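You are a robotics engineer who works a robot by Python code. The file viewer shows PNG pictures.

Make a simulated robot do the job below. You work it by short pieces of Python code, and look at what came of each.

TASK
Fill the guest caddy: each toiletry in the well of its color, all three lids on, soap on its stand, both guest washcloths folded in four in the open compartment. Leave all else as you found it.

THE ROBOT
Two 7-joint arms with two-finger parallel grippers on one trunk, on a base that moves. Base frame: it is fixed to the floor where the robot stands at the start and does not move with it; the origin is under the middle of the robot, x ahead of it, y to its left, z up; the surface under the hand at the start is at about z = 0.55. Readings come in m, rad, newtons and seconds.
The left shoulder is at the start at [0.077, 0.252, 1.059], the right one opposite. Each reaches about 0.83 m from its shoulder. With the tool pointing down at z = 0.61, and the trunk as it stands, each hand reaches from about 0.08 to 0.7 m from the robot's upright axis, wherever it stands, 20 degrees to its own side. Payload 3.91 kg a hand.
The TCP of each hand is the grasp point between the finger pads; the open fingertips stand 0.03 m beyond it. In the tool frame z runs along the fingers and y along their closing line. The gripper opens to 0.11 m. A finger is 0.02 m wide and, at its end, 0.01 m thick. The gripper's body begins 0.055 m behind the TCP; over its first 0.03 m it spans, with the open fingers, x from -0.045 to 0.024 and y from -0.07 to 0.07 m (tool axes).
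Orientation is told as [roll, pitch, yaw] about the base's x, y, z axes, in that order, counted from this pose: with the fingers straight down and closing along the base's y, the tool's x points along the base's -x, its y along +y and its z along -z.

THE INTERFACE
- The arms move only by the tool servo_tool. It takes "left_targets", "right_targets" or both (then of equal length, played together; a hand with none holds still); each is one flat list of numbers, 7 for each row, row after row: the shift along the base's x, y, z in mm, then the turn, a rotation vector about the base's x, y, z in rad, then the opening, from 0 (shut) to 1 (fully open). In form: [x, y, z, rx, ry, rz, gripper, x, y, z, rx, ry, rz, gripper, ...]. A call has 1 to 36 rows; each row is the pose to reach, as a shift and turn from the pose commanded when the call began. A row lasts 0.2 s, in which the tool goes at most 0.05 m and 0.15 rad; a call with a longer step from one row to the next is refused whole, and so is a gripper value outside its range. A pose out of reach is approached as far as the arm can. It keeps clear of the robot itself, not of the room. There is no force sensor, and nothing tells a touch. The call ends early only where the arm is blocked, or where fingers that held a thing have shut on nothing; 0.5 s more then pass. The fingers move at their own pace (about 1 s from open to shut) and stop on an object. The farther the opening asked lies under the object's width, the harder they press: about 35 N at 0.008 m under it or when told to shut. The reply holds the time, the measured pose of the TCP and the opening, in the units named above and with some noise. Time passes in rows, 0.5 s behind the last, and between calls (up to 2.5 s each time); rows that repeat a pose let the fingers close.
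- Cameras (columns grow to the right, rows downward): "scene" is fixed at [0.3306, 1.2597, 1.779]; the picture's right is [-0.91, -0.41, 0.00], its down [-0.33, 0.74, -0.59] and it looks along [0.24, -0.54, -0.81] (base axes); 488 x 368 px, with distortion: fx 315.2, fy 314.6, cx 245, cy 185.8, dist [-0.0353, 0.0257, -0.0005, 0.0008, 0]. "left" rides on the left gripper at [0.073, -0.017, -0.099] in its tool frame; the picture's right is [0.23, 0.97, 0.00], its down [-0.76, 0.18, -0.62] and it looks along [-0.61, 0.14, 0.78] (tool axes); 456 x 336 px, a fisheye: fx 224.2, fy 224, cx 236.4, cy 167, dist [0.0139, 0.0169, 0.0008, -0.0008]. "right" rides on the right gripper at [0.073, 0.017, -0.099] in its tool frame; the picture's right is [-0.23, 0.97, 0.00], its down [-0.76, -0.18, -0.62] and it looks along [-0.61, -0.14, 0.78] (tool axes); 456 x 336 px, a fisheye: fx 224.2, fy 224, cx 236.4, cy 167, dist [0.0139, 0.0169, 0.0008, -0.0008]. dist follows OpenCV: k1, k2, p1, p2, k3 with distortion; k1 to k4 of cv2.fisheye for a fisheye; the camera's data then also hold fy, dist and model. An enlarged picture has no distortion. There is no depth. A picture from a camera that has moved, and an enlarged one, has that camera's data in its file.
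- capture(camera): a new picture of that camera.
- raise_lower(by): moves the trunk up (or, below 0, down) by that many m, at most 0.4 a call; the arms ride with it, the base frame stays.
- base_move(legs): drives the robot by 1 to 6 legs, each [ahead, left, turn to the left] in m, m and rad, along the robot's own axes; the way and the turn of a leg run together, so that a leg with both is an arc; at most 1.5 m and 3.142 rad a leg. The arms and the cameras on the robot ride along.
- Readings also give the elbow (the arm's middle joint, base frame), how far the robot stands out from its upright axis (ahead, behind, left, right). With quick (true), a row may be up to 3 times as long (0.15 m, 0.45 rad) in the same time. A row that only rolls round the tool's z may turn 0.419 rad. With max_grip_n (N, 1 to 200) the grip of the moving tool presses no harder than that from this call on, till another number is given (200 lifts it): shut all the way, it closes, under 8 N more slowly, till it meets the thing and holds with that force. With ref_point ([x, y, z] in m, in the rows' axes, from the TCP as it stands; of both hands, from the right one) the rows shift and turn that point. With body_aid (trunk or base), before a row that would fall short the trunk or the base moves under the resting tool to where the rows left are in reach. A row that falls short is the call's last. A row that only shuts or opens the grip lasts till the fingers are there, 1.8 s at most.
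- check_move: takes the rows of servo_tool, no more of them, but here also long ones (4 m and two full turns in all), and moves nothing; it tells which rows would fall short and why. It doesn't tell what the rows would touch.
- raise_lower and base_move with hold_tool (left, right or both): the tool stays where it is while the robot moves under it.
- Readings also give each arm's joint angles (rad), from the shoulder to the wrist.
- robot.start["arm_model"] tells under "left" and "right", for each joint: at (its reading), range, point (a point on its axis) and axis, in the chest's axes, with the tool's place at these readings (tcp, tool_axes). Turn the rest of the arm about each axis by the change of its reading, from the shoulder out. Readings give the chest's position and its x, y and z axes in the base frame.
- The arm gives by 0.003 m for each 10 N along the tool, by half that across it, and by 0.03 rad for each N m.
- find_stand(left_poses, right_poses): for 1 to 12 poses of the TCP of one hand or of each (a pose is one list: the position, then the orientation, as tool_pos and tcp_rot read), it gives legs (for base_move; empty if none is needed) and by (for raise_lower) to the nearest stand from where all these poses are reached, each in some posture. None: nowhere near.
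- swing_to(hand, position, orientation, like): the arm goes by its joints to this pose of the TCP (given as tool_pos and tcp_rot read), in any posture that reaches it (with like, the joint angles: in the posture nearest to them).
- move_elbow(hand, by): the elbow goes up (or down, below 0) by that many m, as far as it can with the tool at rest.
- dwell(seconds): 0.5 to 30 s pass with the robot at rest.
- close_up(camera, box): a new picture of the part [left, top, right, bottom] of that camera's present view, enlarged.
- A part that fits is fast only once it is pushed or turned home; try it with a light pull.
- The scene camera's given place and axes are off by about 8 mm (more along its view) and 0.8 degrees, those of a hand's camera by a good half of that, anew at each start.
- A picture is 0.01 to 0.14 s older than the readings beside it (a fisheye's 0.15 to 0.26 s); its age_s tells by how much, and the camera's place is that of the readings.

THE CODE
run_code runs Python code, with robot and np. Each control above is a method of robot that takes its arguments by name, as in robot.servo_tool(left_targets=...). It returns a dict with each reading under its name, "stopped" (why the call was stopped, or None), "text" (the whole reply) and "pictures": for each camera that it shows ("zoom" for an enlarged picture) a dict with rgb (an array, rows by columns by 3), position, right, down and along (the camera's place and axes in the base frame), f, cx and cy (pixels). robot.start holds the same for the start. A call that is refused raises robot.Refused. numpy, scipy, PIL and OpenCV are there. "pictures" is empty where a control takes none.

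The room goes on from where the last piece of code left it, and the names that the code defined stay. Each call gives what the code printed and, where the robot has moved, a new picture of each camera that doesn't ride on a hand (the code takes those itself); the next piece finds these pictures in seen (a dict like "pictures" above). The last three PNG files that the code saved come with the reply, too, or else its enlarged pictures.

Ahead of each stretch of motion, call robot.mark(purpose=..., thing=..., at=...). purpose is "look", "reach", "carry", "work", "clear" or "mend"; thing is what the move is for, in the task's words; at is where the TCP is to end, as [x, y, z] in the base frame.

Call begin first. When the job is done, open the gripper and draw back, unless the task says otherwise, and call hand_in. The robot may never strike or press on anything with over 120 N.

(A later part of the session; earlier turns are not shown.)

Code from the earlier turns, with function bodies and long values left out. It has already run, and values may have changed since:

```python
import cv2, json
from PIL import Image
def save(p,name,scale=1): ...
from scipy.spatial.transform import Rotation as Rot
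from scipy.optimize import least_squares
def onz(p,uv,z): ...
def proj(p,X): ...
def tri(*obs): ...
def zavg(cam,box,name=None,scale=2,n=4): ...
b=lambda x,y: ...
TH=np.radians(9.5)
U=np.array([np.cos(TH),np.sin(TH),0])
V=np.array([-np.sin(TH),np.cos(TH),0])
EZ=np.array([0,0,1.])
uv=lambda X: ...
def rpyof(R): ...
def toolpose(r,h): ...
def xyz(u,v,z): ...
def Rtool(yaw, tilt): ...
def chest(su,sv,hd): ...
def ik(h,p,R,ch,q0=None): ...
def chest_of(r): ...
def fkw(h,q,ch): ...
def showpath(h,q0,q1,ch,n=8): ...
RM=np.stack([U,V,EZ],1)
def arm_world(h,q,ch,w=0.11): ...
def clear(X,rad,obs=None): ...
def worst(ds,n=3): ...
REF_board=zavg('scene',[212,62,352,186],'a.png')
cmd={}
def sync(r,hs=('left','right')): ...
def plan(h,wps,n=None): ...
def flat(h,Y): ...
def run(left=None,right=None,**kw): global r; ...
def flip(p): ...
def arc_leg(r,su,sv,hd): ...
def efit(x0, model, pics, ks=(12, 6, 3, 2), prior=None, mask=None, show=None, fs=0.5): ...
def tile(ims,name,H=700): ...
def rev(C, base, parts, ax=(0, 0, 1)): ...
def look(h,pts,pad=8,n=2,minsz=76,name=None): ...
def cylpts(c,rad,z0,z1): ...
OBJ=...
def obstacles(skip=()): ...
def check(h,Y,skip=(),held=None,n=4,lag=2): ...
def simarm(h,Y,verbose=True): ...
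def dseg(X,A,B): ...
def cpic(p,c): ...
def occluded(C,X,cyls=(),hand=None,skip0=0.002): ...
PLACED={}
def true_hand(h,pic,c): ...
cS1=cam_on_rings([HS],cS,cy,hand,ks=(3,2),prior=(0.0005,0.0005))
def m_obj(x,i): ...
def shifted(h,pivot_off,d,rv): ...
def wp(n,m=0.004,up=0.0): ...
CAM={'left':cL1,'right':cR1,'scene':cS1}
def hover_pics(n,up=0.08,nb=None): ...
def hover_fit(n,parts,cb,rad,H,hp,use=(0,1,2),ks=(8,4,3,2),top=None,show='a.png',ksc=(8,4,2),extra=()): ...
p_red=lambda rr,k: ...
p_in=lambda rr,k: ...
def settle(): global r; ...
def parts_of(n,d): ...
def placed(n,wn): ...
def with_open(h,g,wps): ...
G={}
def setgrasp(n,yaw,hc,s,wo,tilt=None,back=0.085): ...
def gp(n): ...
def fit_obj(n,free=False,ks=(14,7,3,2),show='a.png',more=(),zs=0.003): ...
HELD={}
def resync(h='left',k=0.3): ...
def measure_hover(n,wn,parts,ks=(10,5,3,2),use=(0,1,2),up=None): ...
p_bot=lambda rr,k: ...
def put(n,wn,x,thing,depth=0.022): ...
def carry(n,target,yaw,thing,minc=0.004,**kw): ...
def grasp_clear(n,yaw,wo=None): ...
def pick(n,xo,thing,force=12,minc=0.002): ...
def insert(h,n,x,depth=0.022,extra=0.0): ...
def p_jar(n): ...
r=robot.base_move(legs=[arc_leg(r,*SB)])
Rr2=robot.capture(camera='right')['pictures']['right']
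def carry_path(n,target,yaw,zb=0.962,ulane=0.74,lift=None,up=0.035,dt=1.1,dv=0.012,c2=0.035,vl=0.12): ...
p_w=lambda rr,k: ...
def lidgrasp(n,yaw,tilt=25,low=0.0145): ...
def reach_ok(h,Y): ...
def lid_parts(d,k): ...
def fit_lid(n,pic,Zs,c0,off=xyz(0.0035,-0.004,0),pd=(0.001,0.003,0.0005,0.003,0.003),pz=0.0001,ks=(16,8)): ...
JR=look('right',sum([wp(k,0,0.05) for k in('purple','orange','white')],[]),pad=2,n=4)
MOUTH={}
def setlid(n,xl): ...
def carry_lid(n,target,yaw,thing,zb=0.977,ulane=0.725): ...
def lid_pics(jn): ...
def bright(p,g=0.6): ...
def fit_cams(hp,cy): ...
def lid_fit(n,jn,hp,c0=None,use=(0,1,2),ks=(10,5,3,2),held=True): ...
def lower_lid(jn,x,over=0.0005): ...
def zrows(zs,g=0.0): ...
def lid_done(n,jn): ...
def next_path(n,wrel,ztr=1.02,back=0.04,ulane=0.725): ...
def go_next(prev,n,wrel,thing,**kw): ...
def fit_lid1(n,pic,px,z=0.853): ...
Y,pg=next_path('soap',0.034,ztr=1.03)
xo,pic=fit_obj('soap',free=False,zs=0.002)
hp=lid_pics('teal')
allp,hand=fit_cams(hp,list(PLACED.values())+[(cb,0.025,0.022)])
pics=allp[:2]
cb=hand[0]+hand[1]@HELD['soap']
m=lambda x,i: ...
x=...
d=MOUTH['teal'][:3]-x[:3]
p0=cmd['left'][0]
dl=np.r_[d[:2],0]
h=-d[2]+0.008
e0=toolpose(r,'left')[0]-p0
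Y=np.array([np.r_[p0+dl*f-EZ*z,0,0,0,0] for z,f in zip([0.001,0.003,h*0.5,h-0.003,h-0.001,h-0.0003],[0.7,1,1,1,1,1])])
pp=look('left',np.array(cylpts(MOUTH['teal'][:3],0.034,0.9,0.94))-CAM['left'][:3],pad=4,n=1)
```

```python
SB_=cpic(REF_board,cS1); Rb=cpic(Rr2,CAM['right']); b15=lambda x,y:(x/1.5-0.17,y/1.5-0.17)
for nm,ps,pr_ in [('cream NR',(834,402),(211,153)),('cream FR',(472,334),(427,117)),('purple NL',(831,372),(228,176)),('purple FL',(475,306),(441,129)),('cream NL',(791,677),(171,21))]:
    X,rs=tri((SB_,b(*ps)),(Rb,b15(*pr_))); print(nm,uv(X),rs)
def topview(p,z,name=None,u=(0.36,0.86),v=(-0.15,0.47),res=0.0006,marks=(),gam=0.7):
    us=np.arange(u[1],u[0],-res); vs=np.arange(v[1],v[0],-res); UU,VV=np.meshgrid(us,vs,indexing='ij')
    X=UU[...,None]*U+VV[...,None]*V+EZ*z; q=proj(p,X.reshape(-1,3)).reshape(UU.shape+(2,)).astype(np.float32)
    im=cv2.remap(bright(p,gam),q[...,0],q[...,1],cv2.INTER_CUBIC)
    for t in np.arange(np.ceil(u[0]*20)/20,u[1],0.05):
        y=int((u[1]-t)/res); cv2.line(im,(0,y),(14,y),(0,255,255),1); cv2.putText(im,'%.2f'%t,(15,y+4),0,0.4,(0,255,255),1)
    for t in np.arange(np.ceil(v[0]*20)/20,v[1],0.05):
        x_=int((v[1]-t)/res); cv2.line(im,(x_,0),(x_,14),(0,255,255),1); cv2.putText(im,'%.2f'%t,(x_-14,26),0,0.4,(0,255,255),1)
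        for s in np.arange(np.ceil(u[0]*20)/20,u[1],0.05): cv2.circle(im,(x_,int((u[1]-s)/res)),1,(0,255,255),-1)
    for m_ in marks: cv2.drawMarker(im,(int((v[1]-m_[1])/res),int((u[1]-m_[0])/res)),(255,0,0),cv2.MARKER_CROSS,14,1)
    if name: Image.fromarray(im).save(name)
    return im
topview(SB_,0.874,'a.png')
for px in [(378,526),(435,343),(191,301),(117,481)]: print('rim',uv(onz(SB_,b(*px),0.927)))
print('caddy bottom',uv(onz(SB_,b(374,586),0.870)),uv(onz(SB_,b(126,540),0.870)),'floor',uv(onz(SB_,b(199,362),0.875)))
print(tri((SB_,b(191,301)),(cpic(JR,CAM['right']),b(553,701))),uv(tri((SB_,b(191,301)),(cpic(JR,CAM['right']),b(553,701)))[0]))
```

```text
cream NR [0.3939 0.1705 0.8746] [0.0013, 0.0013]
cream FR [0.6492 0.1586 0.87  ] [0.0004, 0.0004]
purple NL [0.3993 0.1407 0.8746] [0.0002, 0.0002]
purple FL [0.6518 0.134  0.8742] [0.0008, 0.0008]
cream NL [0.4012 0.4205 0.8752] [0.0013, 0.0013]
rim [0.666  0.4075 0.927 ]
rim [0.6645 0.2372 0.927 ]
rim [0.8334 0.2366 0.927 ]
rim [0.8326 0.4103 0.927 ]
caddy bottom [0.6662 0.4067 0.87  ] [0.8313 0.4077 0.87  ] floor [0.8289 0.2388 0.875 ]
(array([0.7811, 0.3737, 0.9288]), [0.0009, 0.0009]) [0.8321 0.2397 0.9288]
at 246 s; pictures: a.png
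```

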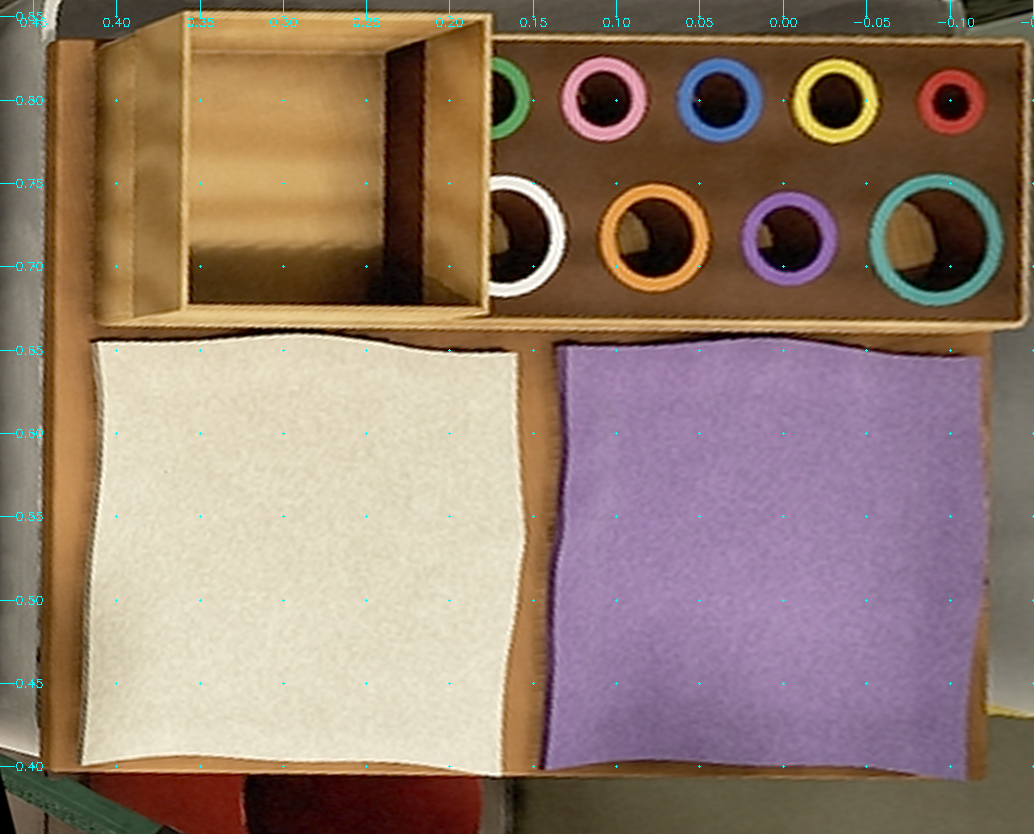

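```python
ZB=0.870; KL=xyz(0.0015,-0.003,0.010); KR=xyz(0.003,0.002,0.0)   # told minus true, first guess
def tip_pose(h,u,v,z,yaw,tilt,roll=0):
    # lowest fingertip line's centre at (u,v,z), true frame
    R=Rot.from_rotvec(Rtool(yaw,0)[:,0]*np.radians(roll)).as_matrix()@Rtool(yaw,tilt)
    return xyz(u,v,z)+(KL if h=='left' else KR)-R[:,2]*0.03+EZ*0.01*abs(np.sin(np.radians(tilt))),R
def armgap(qL,qR,ch,w=0.04):
    A,ra=arm_world('left',qL,ch,w);B,rb=arm_world('right',qR,ch,w)
    return float((np.linalg.norm(A[:,None]-B[None],axis=2)-ra[:,None]-rb[None]).min())
qL0=np.array([1.1,0.4,-1.1,1.5,0.5,-1.6,1.0]); qR0=np.array([1.6,0.1,-1.5,1.6,-1.6,1.5,-1.8])
def study(stand,cases):
    ch=chest(*stand); print('stand',stand)
    for nm,L_,R_ in cases:
        qL,eL,pL=ik('left',*tip_pose('left',*L_),ch,qL0); qR,eR,pR=ik('right',*tip_pose('right',*R_),ch,qR0)
        print(nm,'L',round(eL,3),qL.round(2),uv(pL[3]).round(2),'R',round(eR,3),qR.round(2),uv(pR[3]).round(2),'gap',round(armgap(qL,qR,ch),3),worst([clear(*arm_world(h,q,ch,0.04),{k:f for k,f in obstacles().items() if k not in('tub',)}) for h,q in(('left',qL),('right',qR))],2))
study((0.10,0.25,-5),[('pinch',(0.63,0.284,ZB,0,8),(0.425,0.293,ZB,0,8)),('up',(0.625,0.245,ZB+0.125,0,8),(0.42,0.245,ZB+0.125,0,8)),('lay',(0.625,0.39,ZB+0.008,0,8),(0.42,0.39,ZB+0.008,0,8))])
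study((0.12,0.10,-5),[('pinch',(0.627,0.005,ZB,0,15),(0.422,0.012,ZB,0,5)),('up',(0.625,0.02,ZB+0.125,0,15),(0.42,0.02,ZB+0.125,0,5)),('lay',(0.625,0.18,ZB+0.008,0,8),(0.42,0.18,ZB+0.008,0,5))])
study((0.19,0.32,0),[('pinch',(0.525,0.367,ZB,-90,15),(0.525,0.277,ZB,90,15)),('up',(0.56,0.367,ZB+0.13,-90,15),(0.56,0.277,ZB+0.13,90,15)),('in',(0.81,0.367,ZB+0.03,-90,15),(0.81,0.277,ZB+0.03,90,15))])
```

```text
stand (0.1, 0.25, -5)
pinch L 0.0 [ 1.13  0.23 -1.    1.42  0.74 -1.72  0.98] [0.42 0.53 1.05] R 0.0 [ 1.48  0.03 -1.75  1.79 -2.06  1.48 -1.4 ] [ 0.42 -0.01  1.13] gap 0.019 [('comp', 0.021), ('deck', 0.025)]
up L 0.0 [ 1.32  0.12 -0.93  1.45  0.84 -1.96  1.07] [0.45 0.49 1.11] R 0.0 [ 1.69  0.17 -1.57  2.05 -1.8   1.63 -1.36] [ 0.43 -0.06  1.21] gap 0.019 [('wlid', 0.07), ('comp', 0.073)]
lay L 0.0 [ 1.07  0.5  -0.94  1.63  0.84 -1.71  0.92] [0.4  0.62 1.05] R 0.0 [ 1.5  -0.27 -1.76  1.49 -1.98  1.46 -1.41] [0.41 0.09 1.14] gap 0.014 [('comp', 0.026), ('washer', 0.047)]
stand (0.12, 0.1, -5)
pinch L 0.0 [ 1.15 -0.07 -1.1   1.25  0.55 -1.66  1.14] [0.43 0.27 1.06] R 0.0 [ 1.45  0.44 -1.74  2.13 -2.09  1.49 -1.48] [ 0.4  -0.29  1.13] gap 0.003 [('heater', -0.03), ('ctrl', -0.027)]
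up L 0.0 [ 1.31 -0.05 -0.99  1.42  0.68 -1.93  1.16] [0.46 0.28 1.1 ] R 0.0 [ 1.67  0.41 -1.55  2.24 -1.76  1.63 -1.41] [ 0.42 -0.29  1.2 ] gap 0.01 [('heater', -0.046), ('ctrl', -0.021)]
lay L 0.0 [ 1.08  0.38 -0.98  1.63  0.79 -1.76  1.02] [0.42 0.43 1.04] R 0.0 [ 1.48 -0.09 -1.74  1.73 -1.98  1.5  -1.36] [ 0.44 -0.12  1.14] gap 0.017 [('deck', 0.024), ('wlid', 0.033)]
stand (0.19, 0.32, 0)
pinch L 0.0 [ 1.09  0.53 -1.28  2.08  1.05 -1.5  -0.17] [0.45 0.72 1.05] R 0.0 [ 1.97  0.33 -2.3   2.05 -1.8   0.64 -2.95] [ 0.53 -0.02  1.28] gap 0.044 [('comp', 0.065), ('deck', 0.074)]
up L 0.0 [ 1.24  0.44 -1.01  2.06  1.29 -1.79 -0.15] [0.49 0.69 1.09] R 0.022 [ 2.22  0.4  -2.14  2.16 -1.57  0.79 -2.95] [ 0.51 -0.04  1.36] gap 0.036 [('heater', 0.093), ('comp', 0.1)]
in L 0.0 [ 1.41 -0.01 -0.89  0.62  1.04 -1.49 -1.1 ] [0.53 0.54 1.13] R 0.074 [ 2.06  0.11 -2.52  1.52 -1.74  0.33 -2.95] [0.54 0.05 1.3 ] gap 0.049 [('wlid', -0.008), ('comp', -0.003)]
at 246 s; pictures: none, as the robot has not moved
```

```python
qR0=np.array([1.2,0.2,-1.3,1.6,1.0,-1.5,1.3])
study((0.10,0.26,-3),[('pinch',(0.63,0.284,ZB,0,3),(0.425,0.293,ZB,0,12)),('up',(0.625,0.245,ZB+0.125,0,8),(0.42,0.245,ZB+0.125,0,18)),('lay',(0.625,0.39,ZB+0.008,0,5),(0.42,0.39,ZB+0.008,0,15))])
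study((0.13,0.20,-18),[('pinch',(0.627,0.005,ZB,0,14),(0.422,0.012,ZB,0,12)),('up',(0.625,0.02,ZB+0.125,0,15),(0.42,0.02,ZB+0.125,0,18)),('lay',(0.625,0.18,ZB+0.008,0,5),(0.42,0.18,ZB+0.008,0,15))])
study((0.21,0.32,0),[('pinch',(0.525,0.367,ZB,-90,15),(0.525,0.277,ZB,90,15)),('up',(0.56,0.367,ZB+0.13,-90,15),(0.56,0.277,ZB+0.13,90,15)),('in',(0.81,0.367,ZB+0.035,-90,15),(0.81,0.277,ZB+0.035,90,15))])
```

```text
stand (0.1, 0.26, -3)
pinch L 0.0 [ 1.17  0.12 -0.99  1.25  0.78 -1.73  0.91] [0.42 0.51 1.06] R 0.0 [ 1.17  0.1  -1.5   1.89  0.77 -1.76  1.62] [ 0.38 -0.01  1.05] gap 0.032 [('comp', 0.021), ('wlid', 0.021)]
up L 0.0 [ 1.34  0.04 -0.94  1.37  0.81 -1.94  1.04] [0.44 0.48 1.11] R 0.0 [ 1.41  0.19 -1.38  2.2   1.   -1.96  1.77] [ 0.42 -0.04  1.12] gap 0.031 [('wlid', 0.07), ('comp', 0.073)]
lay L 0.0 [ 1.11  0.41 -0.95  1.52  0.86 -1.74  0.88] [0.4  0.61 1.06] R 0.0 [ 1.2  -0.19 -1.54  1.62  0.73 -1.75  1.66] [0.38 0.09 1.06] gap 0.029 [('comp', 0.026), ('washer', 0.047)]
stand (0.13, 0.2, -18)
pinch L 0.0 [ 1.18 -0.1  -1.05  1.14  0.53 -1.68  1.27] [0.48 0.29 1.06] R 0.0 [ 1.18  0.57 -1.47  2.19  0.82 -1.6   1.24] [ 0.26 -0.27  1.07] gap 0.039 [('deck', 0.022), ('teal', 0.052)]
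up L 0.0 [ 1.32 -0.06 -0.96  1.35  0.63 -1.96  1.31] [0.5  0.3  1.11] R 0.0 [ 1.35  0.53 -1.28  2.39  1.03 -1.83  1.37] [ 0.29 -0.27  1.12] gap 0.051 [('ctrl', 0.045), ('heater', 0.081)]
lay L 0.0 [ 1.03  0.38 -0.92  1.67  0.79 -1.85  1.23] [0.49 0.45 1.03] R 0.0 [ 1.19  0.06 -1.58  1.99  0.73 -1.75  1.51] [ 0.34 -0.12  1.05] gap 0.067 [('deck', 0.024), ('wlid', 0.028)]
stand (0.21, 0.32, 0)
pinch L 0.0 [ 1.09  0.55 -1.31  2.14  1.03 -1.5  -0.11] [0.47 0.72 1.05] R 0.0 [ 1.3   0.56 -1.56  2.11  1.09 -1.3  -0.02] [ 0.5  -0.08  1.1 ] gap 0.044 [('heater', 0.056), ('comp', 0.065)]
up L 0.0 [ 1.24  0.45 -1.02  2.13  1.29 -1.79 -0.09] [0.51 0.69 1.09] R 0.0 [ 1.39  0.52 -1.22  2.12  1.36 -1.6  -0.06] [ 0.52 -0.07  1.13] gap 0.044 [('heater', 0.059), ('comp', 0.092)]
in L 0.0 [ 1.36  0.08 -0.94  0.85  1.08 -1.53 -0.97] [0.54 0.57 1.12] R 0.0 [ 1.44  0.1  -1.18  0.81  1.29 -1.41 -0.95] [0.55 0.06 1.14] gap 0.044 [('comp', -0.003), ('spout', 0.017)]
at 246 s; pictures: none, as the robot has not moved
```

```python
OBJ['soap']['c']=MOUTH['teal'][:3]-EZ*0.008+xyz(0,-0.003,0.0128)
p0,R0_=cmd['left']
pr_=xyz(0.655,-0.015,1.03)
Y=with_open('left',0.058/0.11,[dict(p=p0+EZ*0.03-R0_[:,2]*0.01,v=0.025,c=0.02),dict(p=pr_,R=Rtool(-22,30),g=0.042/0.11)])
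w_=check('left',Y); assert reach_ok('left',Y)
SC=(0.10,0.26,-3)
bx,by,bh=r['robot x, y, heading']; cur=np.r_[uv(np.array([bx,by,0]))[:2],np.degrees(bh-TH)]
qL,e,_=ik('left',pr_,Rtool(-22,30),chest(*cur),r['left_joint angles'])
W_=worst([clear(*arm_world(h,q,chest(*(cur*(1-t)+np.array(SC)*t))),obstacles()) for t in np.linspace(0,1,9) for h,q in(('left',qL),('right',r['right_joint angles']))],5); print(W_); assert W_[0][1]>0.02
robot.mark(purpose='clear',thing='soap',at=pr_.tolist()); run(left=Y)
robot.mark(purpose='reach',thing='cream washcloth',at=xyz(0.63,0.284,0.91).tolist())
r=robot.base_move(legs=[arc_leg(r,*SC)]); print(r['stopped'],uv(np.r_[r['robot x, y, heading'][:2],0]),np.degrees(r['robot x, y, heading'][2]-TH)); sync(r)
print(uv(cmd['left'][0]),uv(cmd['right'][0]))
ch=chest_of(r); pR,RR=tip_pose('right',0.425,0.285,ZB+0.07,0,12)
qR,e,_=ik('right',pR,RR,ch,qR0); print(qR,e); showpath('right',r['right_joint angles'],qR,ch)
for t in np.linspace(0,1,9): q=np.array(r['right_joint angles'])*(1-t)+qR*t; print(round(armgap(r['left_joint angles'],q,ch,0.11),3),worst([clear(*arm_world('right',q,ch),obstacles())],2))
```

```text
hand clearance [('teal', 0.002), ('soap', 0.006), ('plid', 0.02), ('deck', 0.021)] 
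[('plid', 0.045), ('olid', 0.048), ('wlid', 0.052), ('wjar', 0.059), ('ojar', 0.063)]
left rows 7 t 248.2 tcp [ 0.6552 -0.0147  1.03  ] err mm [0.2 0.3 0. ] rot [-0.002 -0.003 -0.001] w 0.0432 elbow [0.53 0.3  1.08] q [ 1.21 -0.19 -0.95  1.36  0.29 -1.76  0.96]
None [0.0997 0.2593 0.    ] -3.2547600330740276
[0.6226 0.1402 1.0301] [0.3791 0.0886 1.0058]
[ 1.2825  0.0957 -1.4029  1.9788  0.9197 -1.8832  1.6575] 2.600063332886505e-07
  tcp [0.38  0.089 1.006] z [ 0.33  0.84 -0.43] wrist [ 0.32 -0.07  1.09] elbow [ 0.06 -0.07  0.92]
  tcp [0.407 0.154 1.128] z [0.27 0.95 0.15] wrist [ 0.36 -0.03  1.1 ] elbow [ 0.11 -0.06  0.91]
  tcp [0.425 0.17  1.232] z [0.21 0.77 0.6 ] wrist [0.39 0.02 1.12] elbow [ 0.16 -0.06  0.92]
  tcp [0.464 0.178 1.287] z [0.32 0.54 0.78] wrist [0.4  0.08 1.14] elbow [ 0.21 -0.05  0.93]
  tcp [0.516 0.223 1.287] z [0.55 0.49 0.68] wrist [0.41 0.13 1.16] elbow [ 0.26 -0.04  0.95]
  tcp [0.542 0.301 1.233] z [0.7  0.64 0.32] wrist [0.41 0.18 1.17] elbow [ 0.3  -0.03  0.97]
  tcp [0.521 0.366 1.138] z [ 0.64  0.74 -0.21] wrist [0.4  0.23 1.18] elbow [ 0.34 -0.02  1.01]
  tcp [0.469 0.364 1.033] z [ 0.42  0.54 -0.73] wrist [0.39 0.26 1.17] elbow [ 0.37 -0.02  1.04]
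  tcp [0.422 0.287 0.971] z [ 0.21 -0.   -0.98] wrist [0.38 0.29 1.16] elbow [ 0.4  -0.01  1.08]
0.065 [('tub', 0.09), ('heater', 0.182)]
-0.018 [('tub', 0.108), ('heater', 0.19)]
-0.021 [('tub', 0.095), ('heater', 0.203)]
-0.033 [('tub', 0.092), ('heater', 0.218)]
-0.057 [('tub', 0.073), ('cab', 0.227)]
-0.093 [('tub', 0.058), ('cab', 0.175)]
-0.105 [('tub', 0.069), ('comp', 0.18)]
-0.078 [('tub', 0.1), ('comp', 0.159)]
-0.059 [('tub', 0.063), ('washer', 0.14)]
at 250 s; pictures: scene
```

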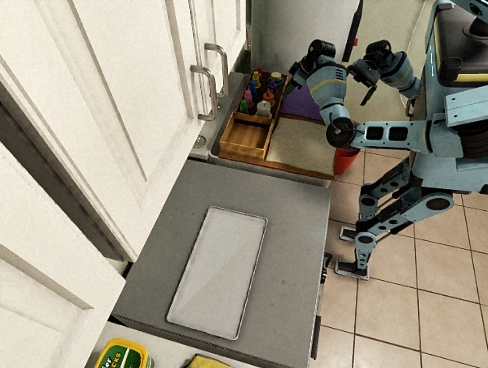

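```python
WO=0.04/0.11
pLp,RL=tip_pose('left',0.63,0.2845,ZB,0,3)
Y=plan('left',[dict(p=pLp+EZ*0.055-U*0.003,R=RL,g=WO,v=0.035)]); w_=check('left',Y); assert w_[0][1]>0.008 and reach_ok('left',Y)
robot.mark(purpose='reach',thing='cream washcloth, far end of its centre line',at=pLp.tolist()); run(left=Y)
ch=chest_of(r)
for tgt in [(0.42,0.10,ZB+0.085,0,12),(0.42,0.16,ZB+0.085,0,12)]:
    pR,RR=tip_pose('right',*tgt); qR,e,_=ik('right',pR,RR,ch,qR0); print(qR.round(2),e)
    qs=[np.array(r['right_joint angles'])*(1-t)+qR*t for t in np.linspace(0,1,11)]
    print(min(armgap(r['left_joint angles'],q,ch,0.11) for q in qs),worst([clear(*arm_world('right',q,ch),obstacles()) for q in qs],2)); showpath('right',qs[0],qR,ch,4)
```

```text
hand clearance [('comp', 0.023), ('deck', 0.039), ('wlid', 0.047), ('wjar', 0.049)] 
left rows 7 t 251.7 tcp [0.6273 0.2819 0.9657] err mm [0.4 0.4 0.2] rot [0.002 0.003 0.   ] w 0.0403 elbow [0.41 0.48 1.05] q [ 1.12  0.02 -0.71  1.32  0.56 -1.97  0.8 ]
[ 1.25  0.69 -1.27  2.38  1.02 -1.8   1.48] 3.714834962187177e-07
0.0017094962784165732 [('heater', 0.077), ('ctrl', 0.077)]
  tcp [0.38  0.088 1.006] z [ 0.33  0.84 -0.43] wrist [ 0.32 -0.07  1.09] elbow [ 0.06 -0.07  0.92]
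  tcp [0.392 0.158 1.234] z [0.15 0.85 0.51] wrist [ 0.36 -0.    1.14] elbow [ 0.16 -0.1   0.93]
  tcp [0.463 0.168 1.297] z [0.46 0.58 0.67] wrist [0.38 0.06 1.17] elbow [ 0.24 -0.14  0.97]
  tcp [0.512 0.222 1.145] z [ 0.72  0.67 -0.18] wrist [0.38 0.09 1.18] elbow [ 0.3  -0.17  1.03]
  tcp [0.417 0.102 0.986] z [ 0.21  0.   -0.98] wrist [0.38 0.1  1.17] elbow [ 0.34 -0.2   1.11]
[ 1.27  0.48 -1.32  2.29  1.   -1.87  1.58] 3.4774651243084964e-07
-0.025133339769126274 [('tub', 0.077), ('heater', 0.088)]
  tcp [0.38  0.088 1.006] z [ 0.33  0.84 -0.43] wrist [ 0.32 -0.07  1.09] elbow [ 0.06 -0.07  0.92]
  tcp [0.4   0.161 1.238] z [0.17 0.81 0.56] wrist [0.37 0.01 1.13] elbow [ 0.16 -0.09  0.92]
  tcp [0.476 0.182 1.301] z [0.49 0.54 0.69] wrist [0.38 0.08 1.17] elbow [ 0.25 -0.1   0.96]
  tcp [0.51  0.269 1.149] z [ 0.69  0.7  -0.19] wrist [0.38 0.14 1.18] elbow [ 0.32 -0.12  1.02]
  tcp [0.417 0.162 0.986] z [ 0.21  0.   -0.98] wrist [0.38 0.16 1.17] elbow [ 0.37 -0.14  1.09]
at 252 s; pictures: scene
```

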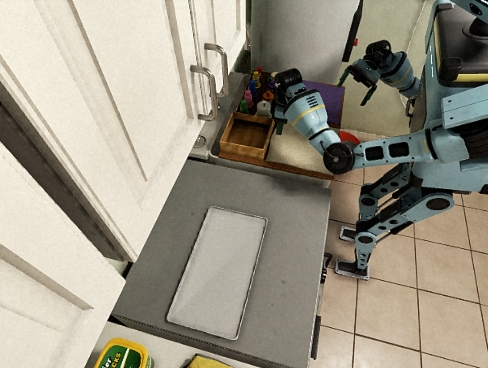

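```python
q0=np.array(r['right_joint angles'])
def sw(q,pr=False):
    qs=[q0*(1-t)+q*t for t in np.linspace(0,1,13)]; ps=np.array([fkw('right',k,ch)[0] for k in qs])
    dev=dseg(ps,ps[0],ps[-1]).max(); gap=min(armgap(r['left_joint angles'],k,ch,0.11) for k in qs); w_=worst([clear(*arm_world('right',k,ch),obstacles()) for k in qs],2)
    p,R,pts=fkw('right',q,ch); print(q.round(2),'end',uv(p).round(3),'rpy',np.degrees(rpyof(R)-[0,0,TH]).round(0),'elbow',uv(pts[3]).round(2),'dev',round(dev,3),'gap',round(gap,3),w_)
for tgt in [(0.44,0.06,ZB+0.07,25,35),(0.46,0.05,ZB+0.08,25,45),(0.47,0.08,ZB+0.10,25,50),(0.48,0.0,ZB+0.10,15,50)]:
    pR,RR=tip_pose('right',*tgt); q,e,_=ik('right',pR,RR,ch,[0.4,0.2,-0.5,2.0,0.3,-1.6,0.5]); print(e,end=' '); sw(q)
```

```text
0.01855983814776759 [ 1.12  1.08 -1.34  2.46  0.63 -1.19  0.94] end [0.444 0.055 0.962] rpy [  1. -34.  25.] elbow [ 0.24 -0.28  1.13] dev 0.264 gap 0.052 [('tub', 0.054), ('ctrl', 0.088)]
0.01785013216636038 [ 1.21  1.18 -1.51  2.46  0.4  -0.95  1.06] end [0.459 0.041 0.969] rpy [  1. -45.  25.] elbow [ 0.22 -0.3   1.16] dev 0.249 gap 0.07 [('tub', 0.064), ('ctrl', 0.091)]
0.02350744026658562 [ 1.29  1.09 -1.58  2.46  0.3  -1.    1.18] end [0.473 0.072 0.986] rpy [  1. -50.  25.] elbow [ 0.25 -0.28  1.15] dev 0.264 gap 0.059 [('ctrl', 0.075), ('tub', 0.081)]
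0.018978932134426432 [ 1.23  1.3  -1.51  2.46  0.29 -0.93  1.23] end [ 0.477 -0.008  0.988] rpy [  1. -50.  15.] elbow [ 0.19 -0.31  1.18] dev 0.236 gap 0.076 [('tub', 0.084), ('ctrl', 0.098)]
at 252 s; pictures: none, as the robot has not moved
```

```python
for q in ([0.25,0.2,-0.3,2.25,0.15,-0.9,0.4],[0.35,0.2,-0.5,2.2,0.3,-1.1,0.6],[0.45,0.2,-0.6,2.2,0.3,-1.3,0.7]): sw(np.array(q))
```

```text
[ 0.25  0.2  -0.3   2.25  0.15 -0.9   0.4 ] end [0.564 0.099 1.023] rpy [ 49. -67. -34.] elbow [ 0.14 -0.05  0.91] dev 0.197 gap 0.05 [('tub', 0.076), ('deck', 0.097)]
[ 0.35  0.2  -0.5   2.2   0.3  -1.1   0.6 ] end [0.534 0.192 0.989] rpy [ 48. -47. -22.] elbow [ 0.17 -0.05  0.92] dev 0.221 gap 0.023 [('tub', 0.059), ('deck', 0.091)]
[ 0.45  0.2  -0.6   2.2   0.3  -1.3   0.7 ] end [0.52  0.214 0.985] rpy [ 39. -41. -13.] elbow [ 0.2  -0.05  0.92] dev 0.236 gap 0.001 [('tub', 0.054), ('deck', 0.102)]
at 252 s; pictures: none, as the robot has not moved
```

```python
qR=np.array([0.27,0.25,-0.2,2.25,0.1,-0.8,0.25]); sw(qR)
pR,RR,_=fkw('right',qR,ch)
pRp,RRp=tip_pose('right',0.425,0.2925,ZB,0,12)
robot.mark(purpose='reach',thing='cream washcloth, near end of its centre line',at=pRp.tolist())
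r=robot.swing_to(hand='right',position=pR.tolist(),orientation=rpyof(RR).tolist(),like=qR.tolist()); print(r['text']); sync(r,('right',))
Y=plan('right',[dict(p=xyz(0.47,0.14,1.0),R=Rtool(3,35),g=WO,c=0.08),dict(p=pRp+EZ*0.05,R=RRp)]); check('right',Y); simarm('right',Y); print(reach_ok('right',Y))
```

```text
[ 0.27  0.25 -0.2   2.25  0.1  -0.8   0.25] end [0.583 0.039 1.058] rpy [ 29. -81. -18.] elbow [ 0.15 -0.07  0.92] dev 0.18 gap 0.103 [('tub', 0.081), ('heater', 0.115)]
clock: 256.0
left_tool_pos: [0.5722, 0.3813, 0.9658]
left_tcp_rot: [0.001, -0.053, 0.166]
left_gripper_width: 0.0403
left_joint angles: [1.117, 0.017, -0.712, 1.325, 0.565, -1.967, 0.801]
left_elbow: [0.3219, 0.5419, 1.05]
right_tool_pos: [0.5683, 0.1353, 1.0578]
right_tcp_rot: [0.496, -1.424, -0.155]
right_gripper_width: 0.1099
right_joint angles: [0.269, 0.244, -0.199, 2.251, 0.098, -0.799, 0.244]
right_elbow: [0.1581, -0.0449, 0.9171]
trunk travel left (down, up): [-0.492, 0.022]
robot x, y, heading: [0.0553, 0.2721, 0.109]
stands out: [0.57, 0.28, 0.32, 0.39]
chest position: [0.0564, 0.272, 1.2438]
chest axes: [[0.9702, 0.1091, -0.2165], [-0.1117, 0.9937, 0.0], [0.2152, 0.0242, 0.9763]]
hand clearance [('tub', 0.043), ('plid', 0.121), ('soap', 0.125), ('pjar', 0.132)] 
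2 [0.56 0.06 1.04] 0.0 [ 0.28  0.19 -0.26  2.34  0.02 -1.11  0.25] elbow [ 0.15 -0.05  0.91]
5 [0.5  0.11 1.02] 0.0 [ 0.34  0.04 -0.43  2.41 -0.14 -1.67  0.27] elbow [0.18 0.   0.91]
8 [0.45 0.19 0.98] 0.0009 [ 0.27 -0.35 -0.54  2.26 -0.51 -1.96  0.11] elbow [0.15 0.13 0.93]
11 [0.42 0.29 0.95] 0.0273 [ 0.27 -0.35 -0.74  1.99 -0.42 -1.96  0.47] elbow [0.15 0.14 0.94]
arm clearance [('tub', 0.083), ('heater', 0.191), ('washer', 0.225)]
True
at 256 s; pictures: scene
```

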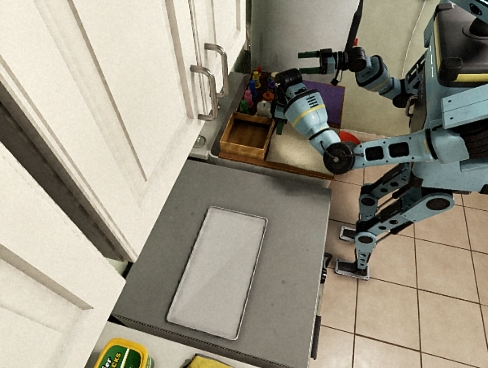

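```python
r=robot.move_elbow(hand='right',by=0.13); print(r['stopped'],uv(np.array(r['right_elbow'])),r['right_joint angles'])
Y=plan('right',[dict(p=xyz(0.48,0.14,1.0),R=Rtool(3,35),g=WO,c=0.08),dict(p=pRp+EZ*0.045,R=RRp)]); simarm('right',Y); assert reach_ok('right',Y)
run(right=Y); settle()
PL=flip(robot.capture(camera='left')['pictures']['left']); PR=flip(robot.capture(camera='right')['pictures']['right']); tile([PL['rgb'],PR['rgb']],'a.png')
def scene_board(name='b.png',n=3,box=(232,62,352,186)):
    p=cpic(zavg('scene',list(box),n=n),cS1)
    if name: Image.fromarray(cv2.resize(bright(p,0.75),None,fx=2,fy=2,interpolation=cv2.INTER_CUBIC)).save(name)
    return p
sb=scene_board()
```

```text
None [ 0.2152 -0.241   1.0421] [0.686, 0.874, -0.855, 2.25, -0.307, -0.883, 1.285]
2 [0.56 0.06 1.04] 0.0 [ 0.76  0.83 -0.93  2.34 -0.09 -1.15  1.16] elbow [ 0.24 -0.23  1.04]
5 [0.51 0.11 1.02] 0.0 [ 0.87  0.62 -0.99  2.39  0.2  -1.64  1.07] elbow [ 0.28 -0.18  1.02]
8 [0.46 0.19 0.98] 0.0 [ 1.04  0.34 -1.18  2.24  0.5  -1.96  1.31] elbow [ 0.35 -0.09  1.03]
11 [0.42 0.29 0.95] 0.0 [ 1.1   0.08 -1.32  1.96  0.72 -1.96  1.52] elbow [ 0.37 -0.    1.03]
arm clearance [('tub', 0.079), ('ctrl', 0.111), ('heater', 0.132)]
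right rows 13 t 260.9 tcp [0.4219 0.2943 0.946 ] err mm [ 0.1 -0.2 -0.4] rot [ 0.    -0.002  0.   ] w 0.0405 elbow [0.37 0.   1.04] q [ 1.12  0.06 -1.34  1.93  0.74 -1.94  1.54]
at 261 s; pictures: scene, a.png, b.png
```

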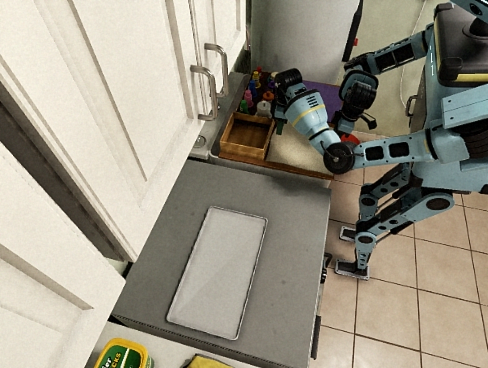

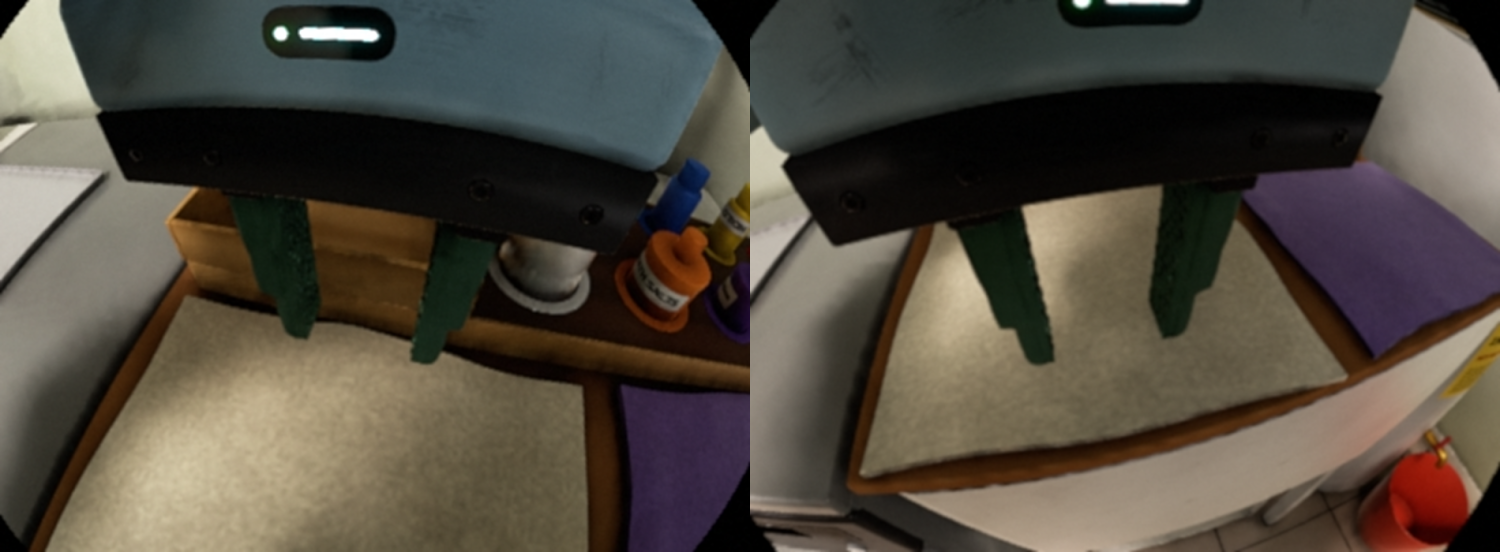

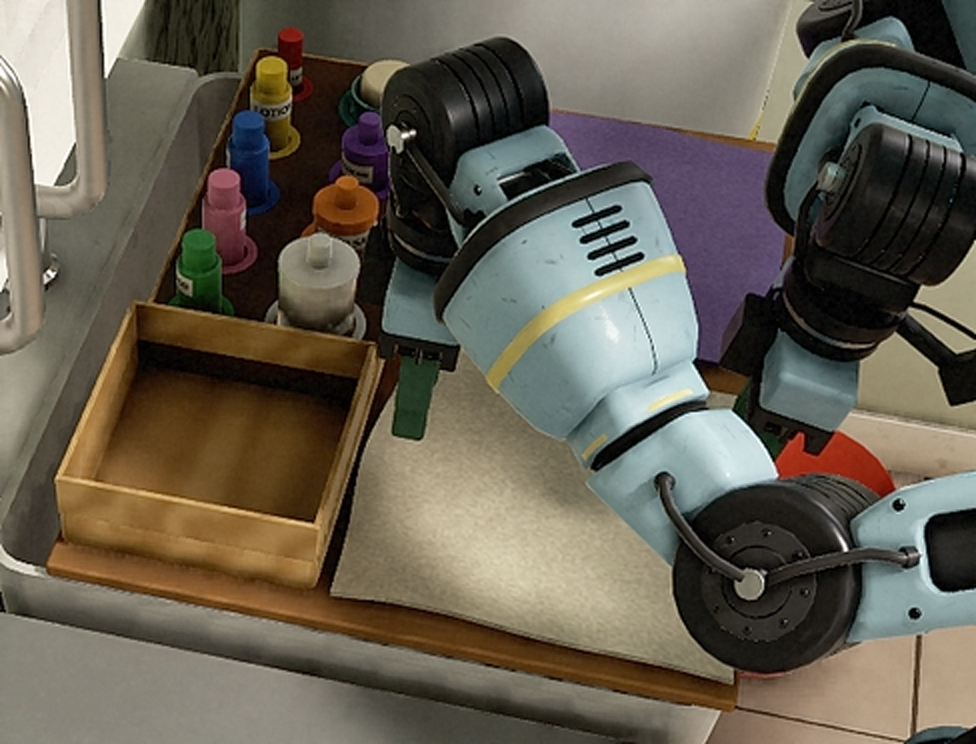

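```python
ZC=0.874
def corners_true():
    return {k:onz(SB_,b(*px),ZC) for k,px in dict(cFL=(392,591),cFR=(472,334),cNL=(791,677),cNR=(834,402),pFL=(475,306),pFR=(541,105),pNL=(831,372),pNR=(866,157)).items()}
CT=corners_true()
for k,v in CT.items(): print(k,uv(v))
s_=456/750; t_=lambda x,y:((x+0.5)*s_-0.5,(y+0.5)*s_-0.5)
def trans_only(p,pts,px):
    f=lambda c:np.r_[(proj(cpic(p,c),np.array(pts))-np.array(px)).ravel(),c[3:]/0.004]
    s=least_squares(f,np.zeros(6),x_scale=1e-3); return s.x,s.fun[:-3].round(1)
cl,e=trans_only(PL,[CT['cFL'],CT['cFR'],CT['pFL']],[t_(187,295),t_(583,383),t_(620,385)]); print('left told-true',-cl[:3]@RM,cl[3:],e)
cr,e=trans_only(PR,[CT['cNL'],CT['cNR'],CT['pNL']],[t_(109,474),t_(597,379),t_(625,355)]); print('right told-true',-cr[:3]@RM,cr[3:],e)
```

```text
cFL [0.6536 0.4114 0.874 ]
cFR [0.6491 0.1626 0.874 ]
cNL [0.4024 0.4194 0.874 ]
cNR [0.3951 0.1696 0.874 ]
pFL [0.6525 0.1329 0.874 ]
pFR [ 0.6457 -0.1143  0.874 ]
pNL [0.3994 0.1399 0.874 ]
pNR [ 0.3916 -0.1098  0.874 ]
left told-true [ 0.004  -0.0079  0.01  ] [-0.0032 -0.0005  0.0045] [-0.2  1.3 -0.8 -0.1  1.  -1.1]
right told-true [-0.0026  0.0064  0.0007] [ 0.0006  0.0001 -0.0023] [ 0.  -0.3 -0.9 -0.5  1.1  0.9]
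at 261 s; pictures: none, as the robot has not moved
```

```python
KL=xyz(0.003,-0.007,0.0095); KR=xyz(-0.0025,0.006,0.0005)
def plan2(wl,wr):
    YL=plan('left',wl);YR=plan('right',wr); n=max(len(YL),len(YR)); return plan('left',wl,n),plan('right',wr,n)
def reach2(YL,YR):
    t=robot.check_move(left_targets=flat('left',YL),right_targets=flat('right',YR))['text']
    if 'every row is in reach' not in t: print(t)
    return 'every row is in reach' in t
def zerr(): return {h:round(float((toolpose(r,h)[0]-cmd[h][0])[2]*1000),1) for h in('left','right')}
print(zerr())
pL,RL=tip_pose('left',0.631,0.2845,ZB+0.001,0,3); pR,RR=tip_pose('right',0.424,0.294,ZB+0.001,0,9)
YL,YR=plan2([dict(p=pL+EZ*0.012,R=RL,v=0.025,c=0.005),dict(p=pL,v=0.006)],[dict(p=pR+EZ*0.012,R=RR,v=0.025,c=0.005),dict(p=pR,v=0.006)]); assert reach2(YL,YR)
robot.mark(purpose='reach',thing='cream washcloth, both ends of its centre line',at=pL.tolist())
run(left=YL,right=YR); settle(); print(zerr())
def tips(h,name=None,box=(175,85,305,190)):
    p=flip(zavg(h,list(box) if h=='left' else [456-box[2]+16,box[1],456-box[0]+16,box[3]],n=1)); return bright(p,0.75)
tile([tips('left'),tips('right')],'a.png')
```

```text
{'left': 0.2, 'right': -0.3}
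left rows 5 t 262.9 tcp [0.6326 0.277  0.9156] err mm [ 0.2 -0.5  4.6] rot [ 0.002 -0.001  0.   ] w 0.0403 elbow [0.4  0.48 1.04] q [ 1.07  0.   -0.74  1.22  0.53 -1.83  0.77]
right rows 5 t 262.9 tcp [0.4162 0.3    0.9031] err mm [-0.6  0.   0.4] rot [-0.     0.002  0.002] w 0.0405 elbow [ 0.38 -0.01  1.05] q [ 1.16  0.08 -1.47  1.85  0.81 -1.78  1.59]
{'left': 4.5, 'right': 0.4}
at 263 s; pictures: scene, a.png
```

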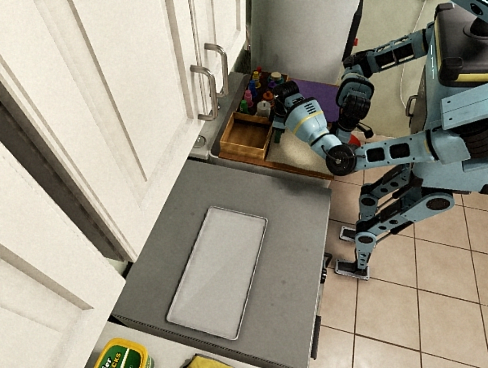

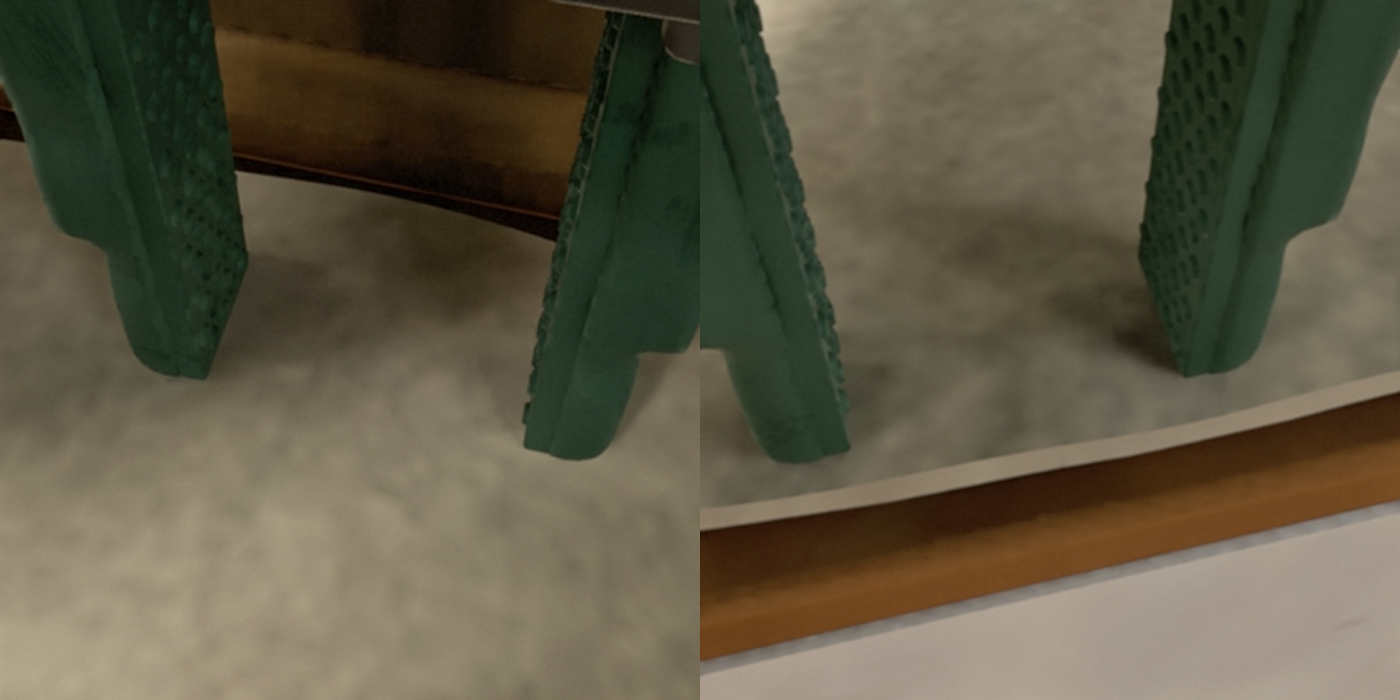

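```python
def rows2(dL,dR,g):
    return (np.array([np.r_[cmd['left'][0]+d,0,0,0,k] for d,k in zip(dL,g)]),np.array([np.r_[cmd['right'][0]+d,0,0,0,k] for d,k in zip(dR,g)]))
YL,YR=rows2([EZ*0.0017]*2,[-EZ*0.002]*2,[WO,0])
robot.mark(purpose='reach',thing='cream washcloth, pinch',at=YL[-1,:3].tolist())
run(left=YL,right=YR,max_grip_n=25); settle(); print(zerr(),r['left_gripper_width'],r['right_gripper_width'])
tile([tips('left'),tips('right')],'a.png')
def both(name='c.png'):
    global PL,PR
    PL=flip(robot.capture(camera='left')['pictures']['left']); PR=flip(robot.capture(camera='right')['pictures']['right']); tile([bright(PL,0.75),bright(PR,0.75)],name)
both(); sb=scene_board()
```

```text
left rows 2 t 265.2 tcp [0.6324 0.2769 0.9159] err mm [-0.1 -0.6  3.2] rot [-0.003 -0.002 -0.004] w 0.0041 elbow [0.4  0.48 1.04] q [ 1.07  0.01 -0.74  1.23  0.53 -1.83  0.76]
right rows 2 t 265.2 tcp [0.4161 0.2992 0.9028] err mm [-0.7 -0.8  2.1] rot [-0.002 -0.005 -0.   ] w 0.0041 elbow [ 0.38 -0.01  1.05] q [ 1.16  0.08 -1.47  1.85  0.81 -1.78  1.59]
{'left': 3.2, 'right': 2.1} 0.0046 0.0044
at 266 s; pictures: scene, a.png, c.png, b.png
```

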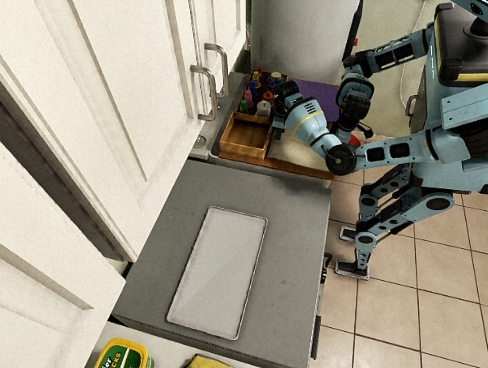

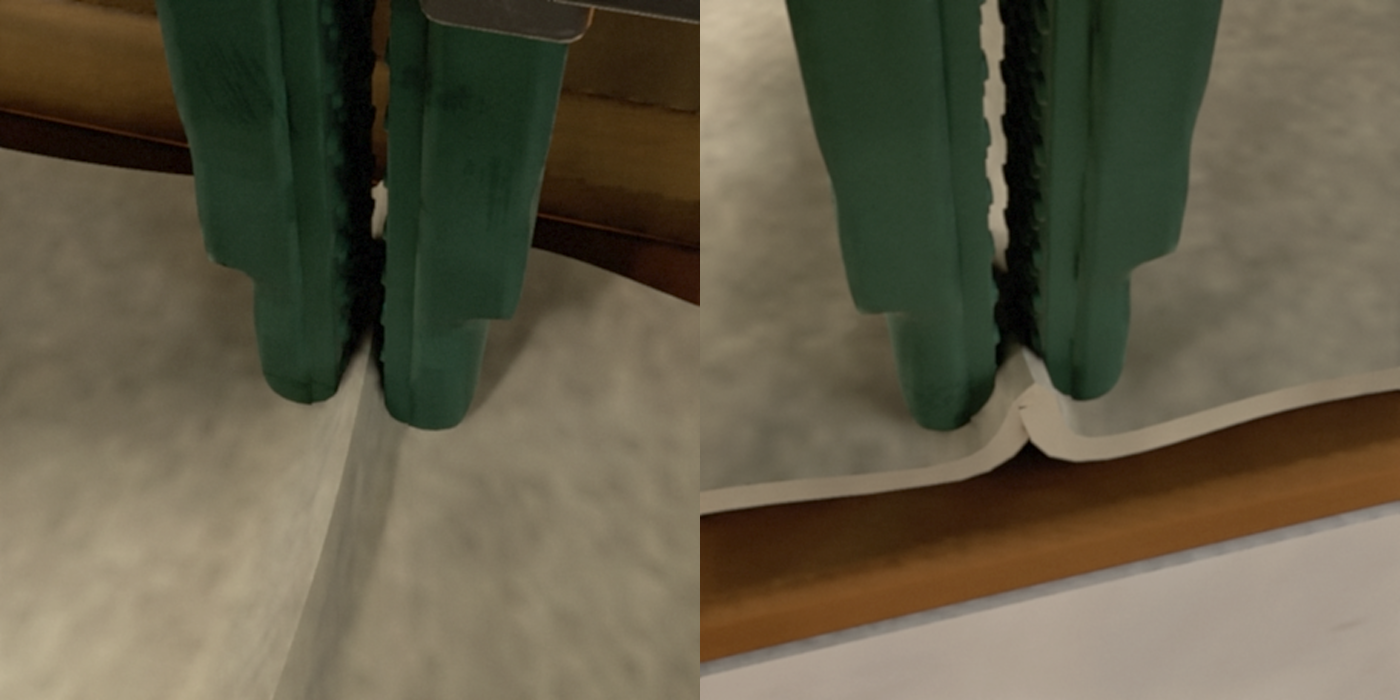

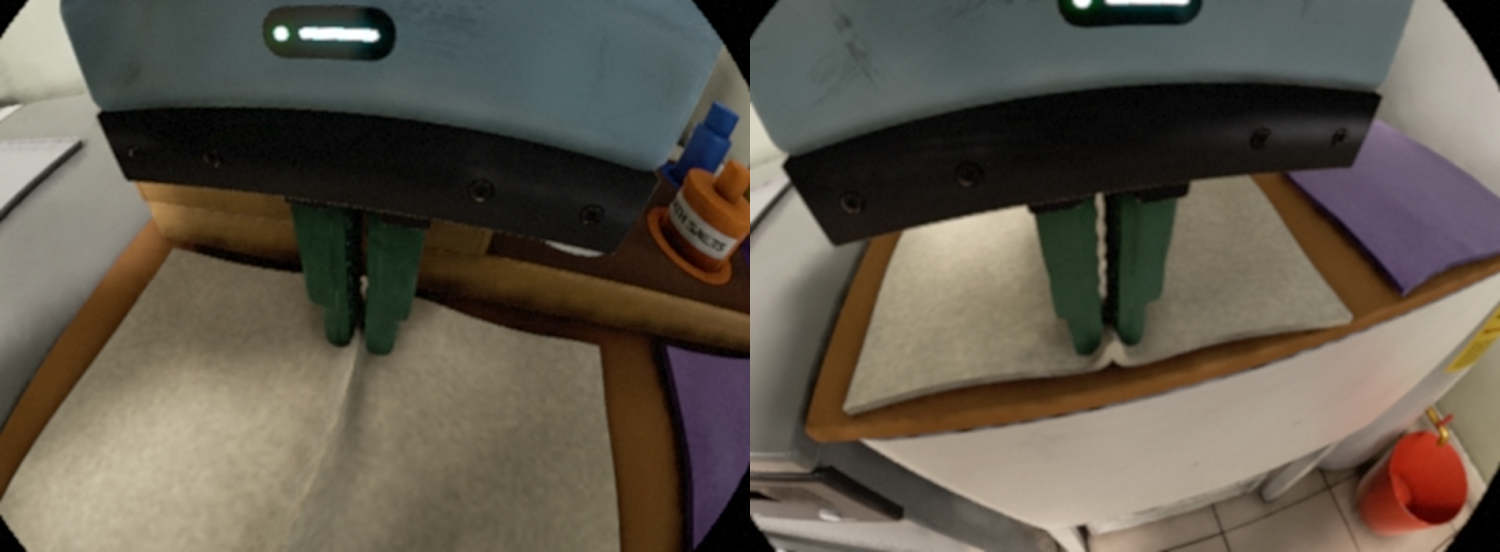

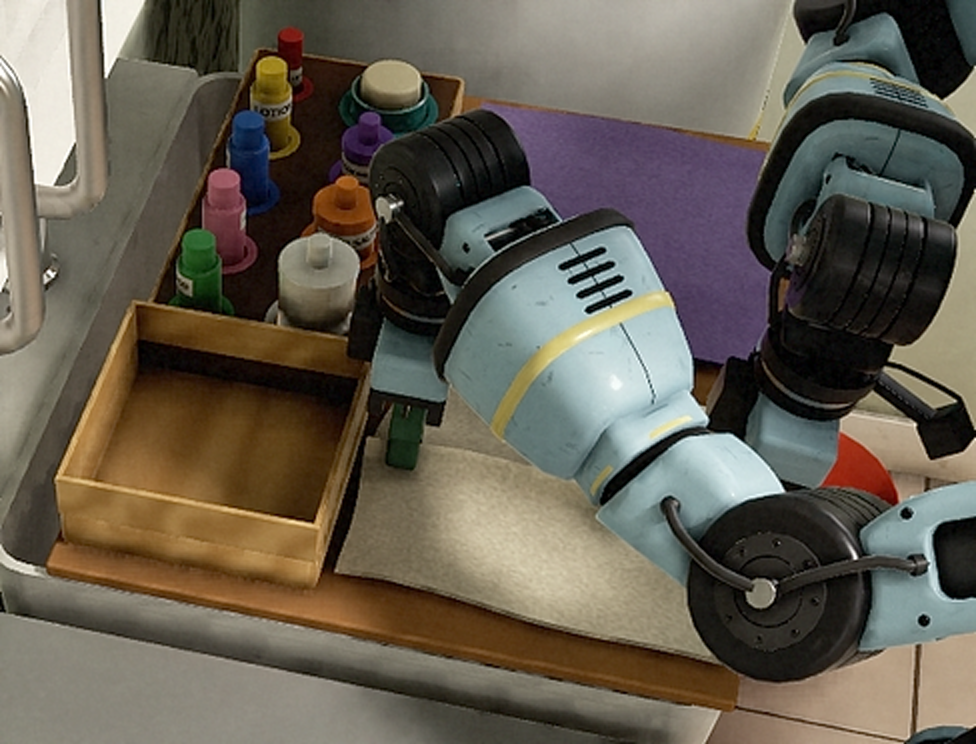

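```python
def pair(pts,v=0.03,g=None):
    # pts: list of (left tip (u,v,z), right tip (u,v,z)) in the true frame; orientation kept
    out=[]
    for h,i,K in(('left',0,KL),('right',1,KR)):
        R=cmd[h][1]; w=[]
        for q in pts:
            o=q[2] if len(q)>2 else {}; Rr=o.get('R'+h[0].upper(),R); R=Rr
            d=dict(p=xyz(*q[i])+K-R[:,2]*0.03+EZ*0.01*abs(R[2,0]),R=R,v=o.get('v',v),c=o.get('c',0.03))
            if 'g' in o: d['g']=o['g']
            w.append(d)
        out.append(w)
    return plan2(*out)
KL=xyz(0.003,-0.007,0.0105); KR=xyz(-0.0025,0.006,-0.002)   # z now from contact: fingertips on the cloth = ZB+0.004
YL,YR=pair([((0.631,0.2845,ZB+0.03),(0.424,0.294,ZB+0.03),dict(v=0.015)),((0.63,0.245,ZB+0.125),(0.4228,0.245,ZB+0.125))],v=0.025)
print(check('left',YL)); assert reach2(YL,YR)
robot.mark(purpose='work',thing='cream washcloth, first fold',at=YL[-1,:3].tolist()); run(left=YL,right=YR); settle()
both(); sb=scene_board(box=(232,50,362,186))
```

```text
hand clearance [('tub', 0.009), ('comp', 0.018), ('wlid', 0.02), ('wjar', 0.025)] 
[('tub', 0.009), ('comp', 0.018), ('wlid', 0.02), ('wjar', 0.025)]
left rows 8 t 267.8 tcp [0.6311 0.2379 1.0361] err mm [-0.3 -0.1  0.1] rot [0.002 0.002 0.002] w 0.0044 elbow [0.44 0.46 1.11] q [ 1.34 -0.04 -0.83  1.22  0.77 -1.99  0.94]
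right rows 8 t 267.8 tcp [0.4164 0.2502 1.0243] err mm [ 0.8 -0.8  0.1] rot [ 0.005  0.001 -0.001] w 0.0044 elbow [ 0.43 -0.05  1.17] q [ 1.59  0.22 -1.48  2.1   1.26 -1.74  1.78]
at 270 s; pictures: scene, c.png, b.png
```

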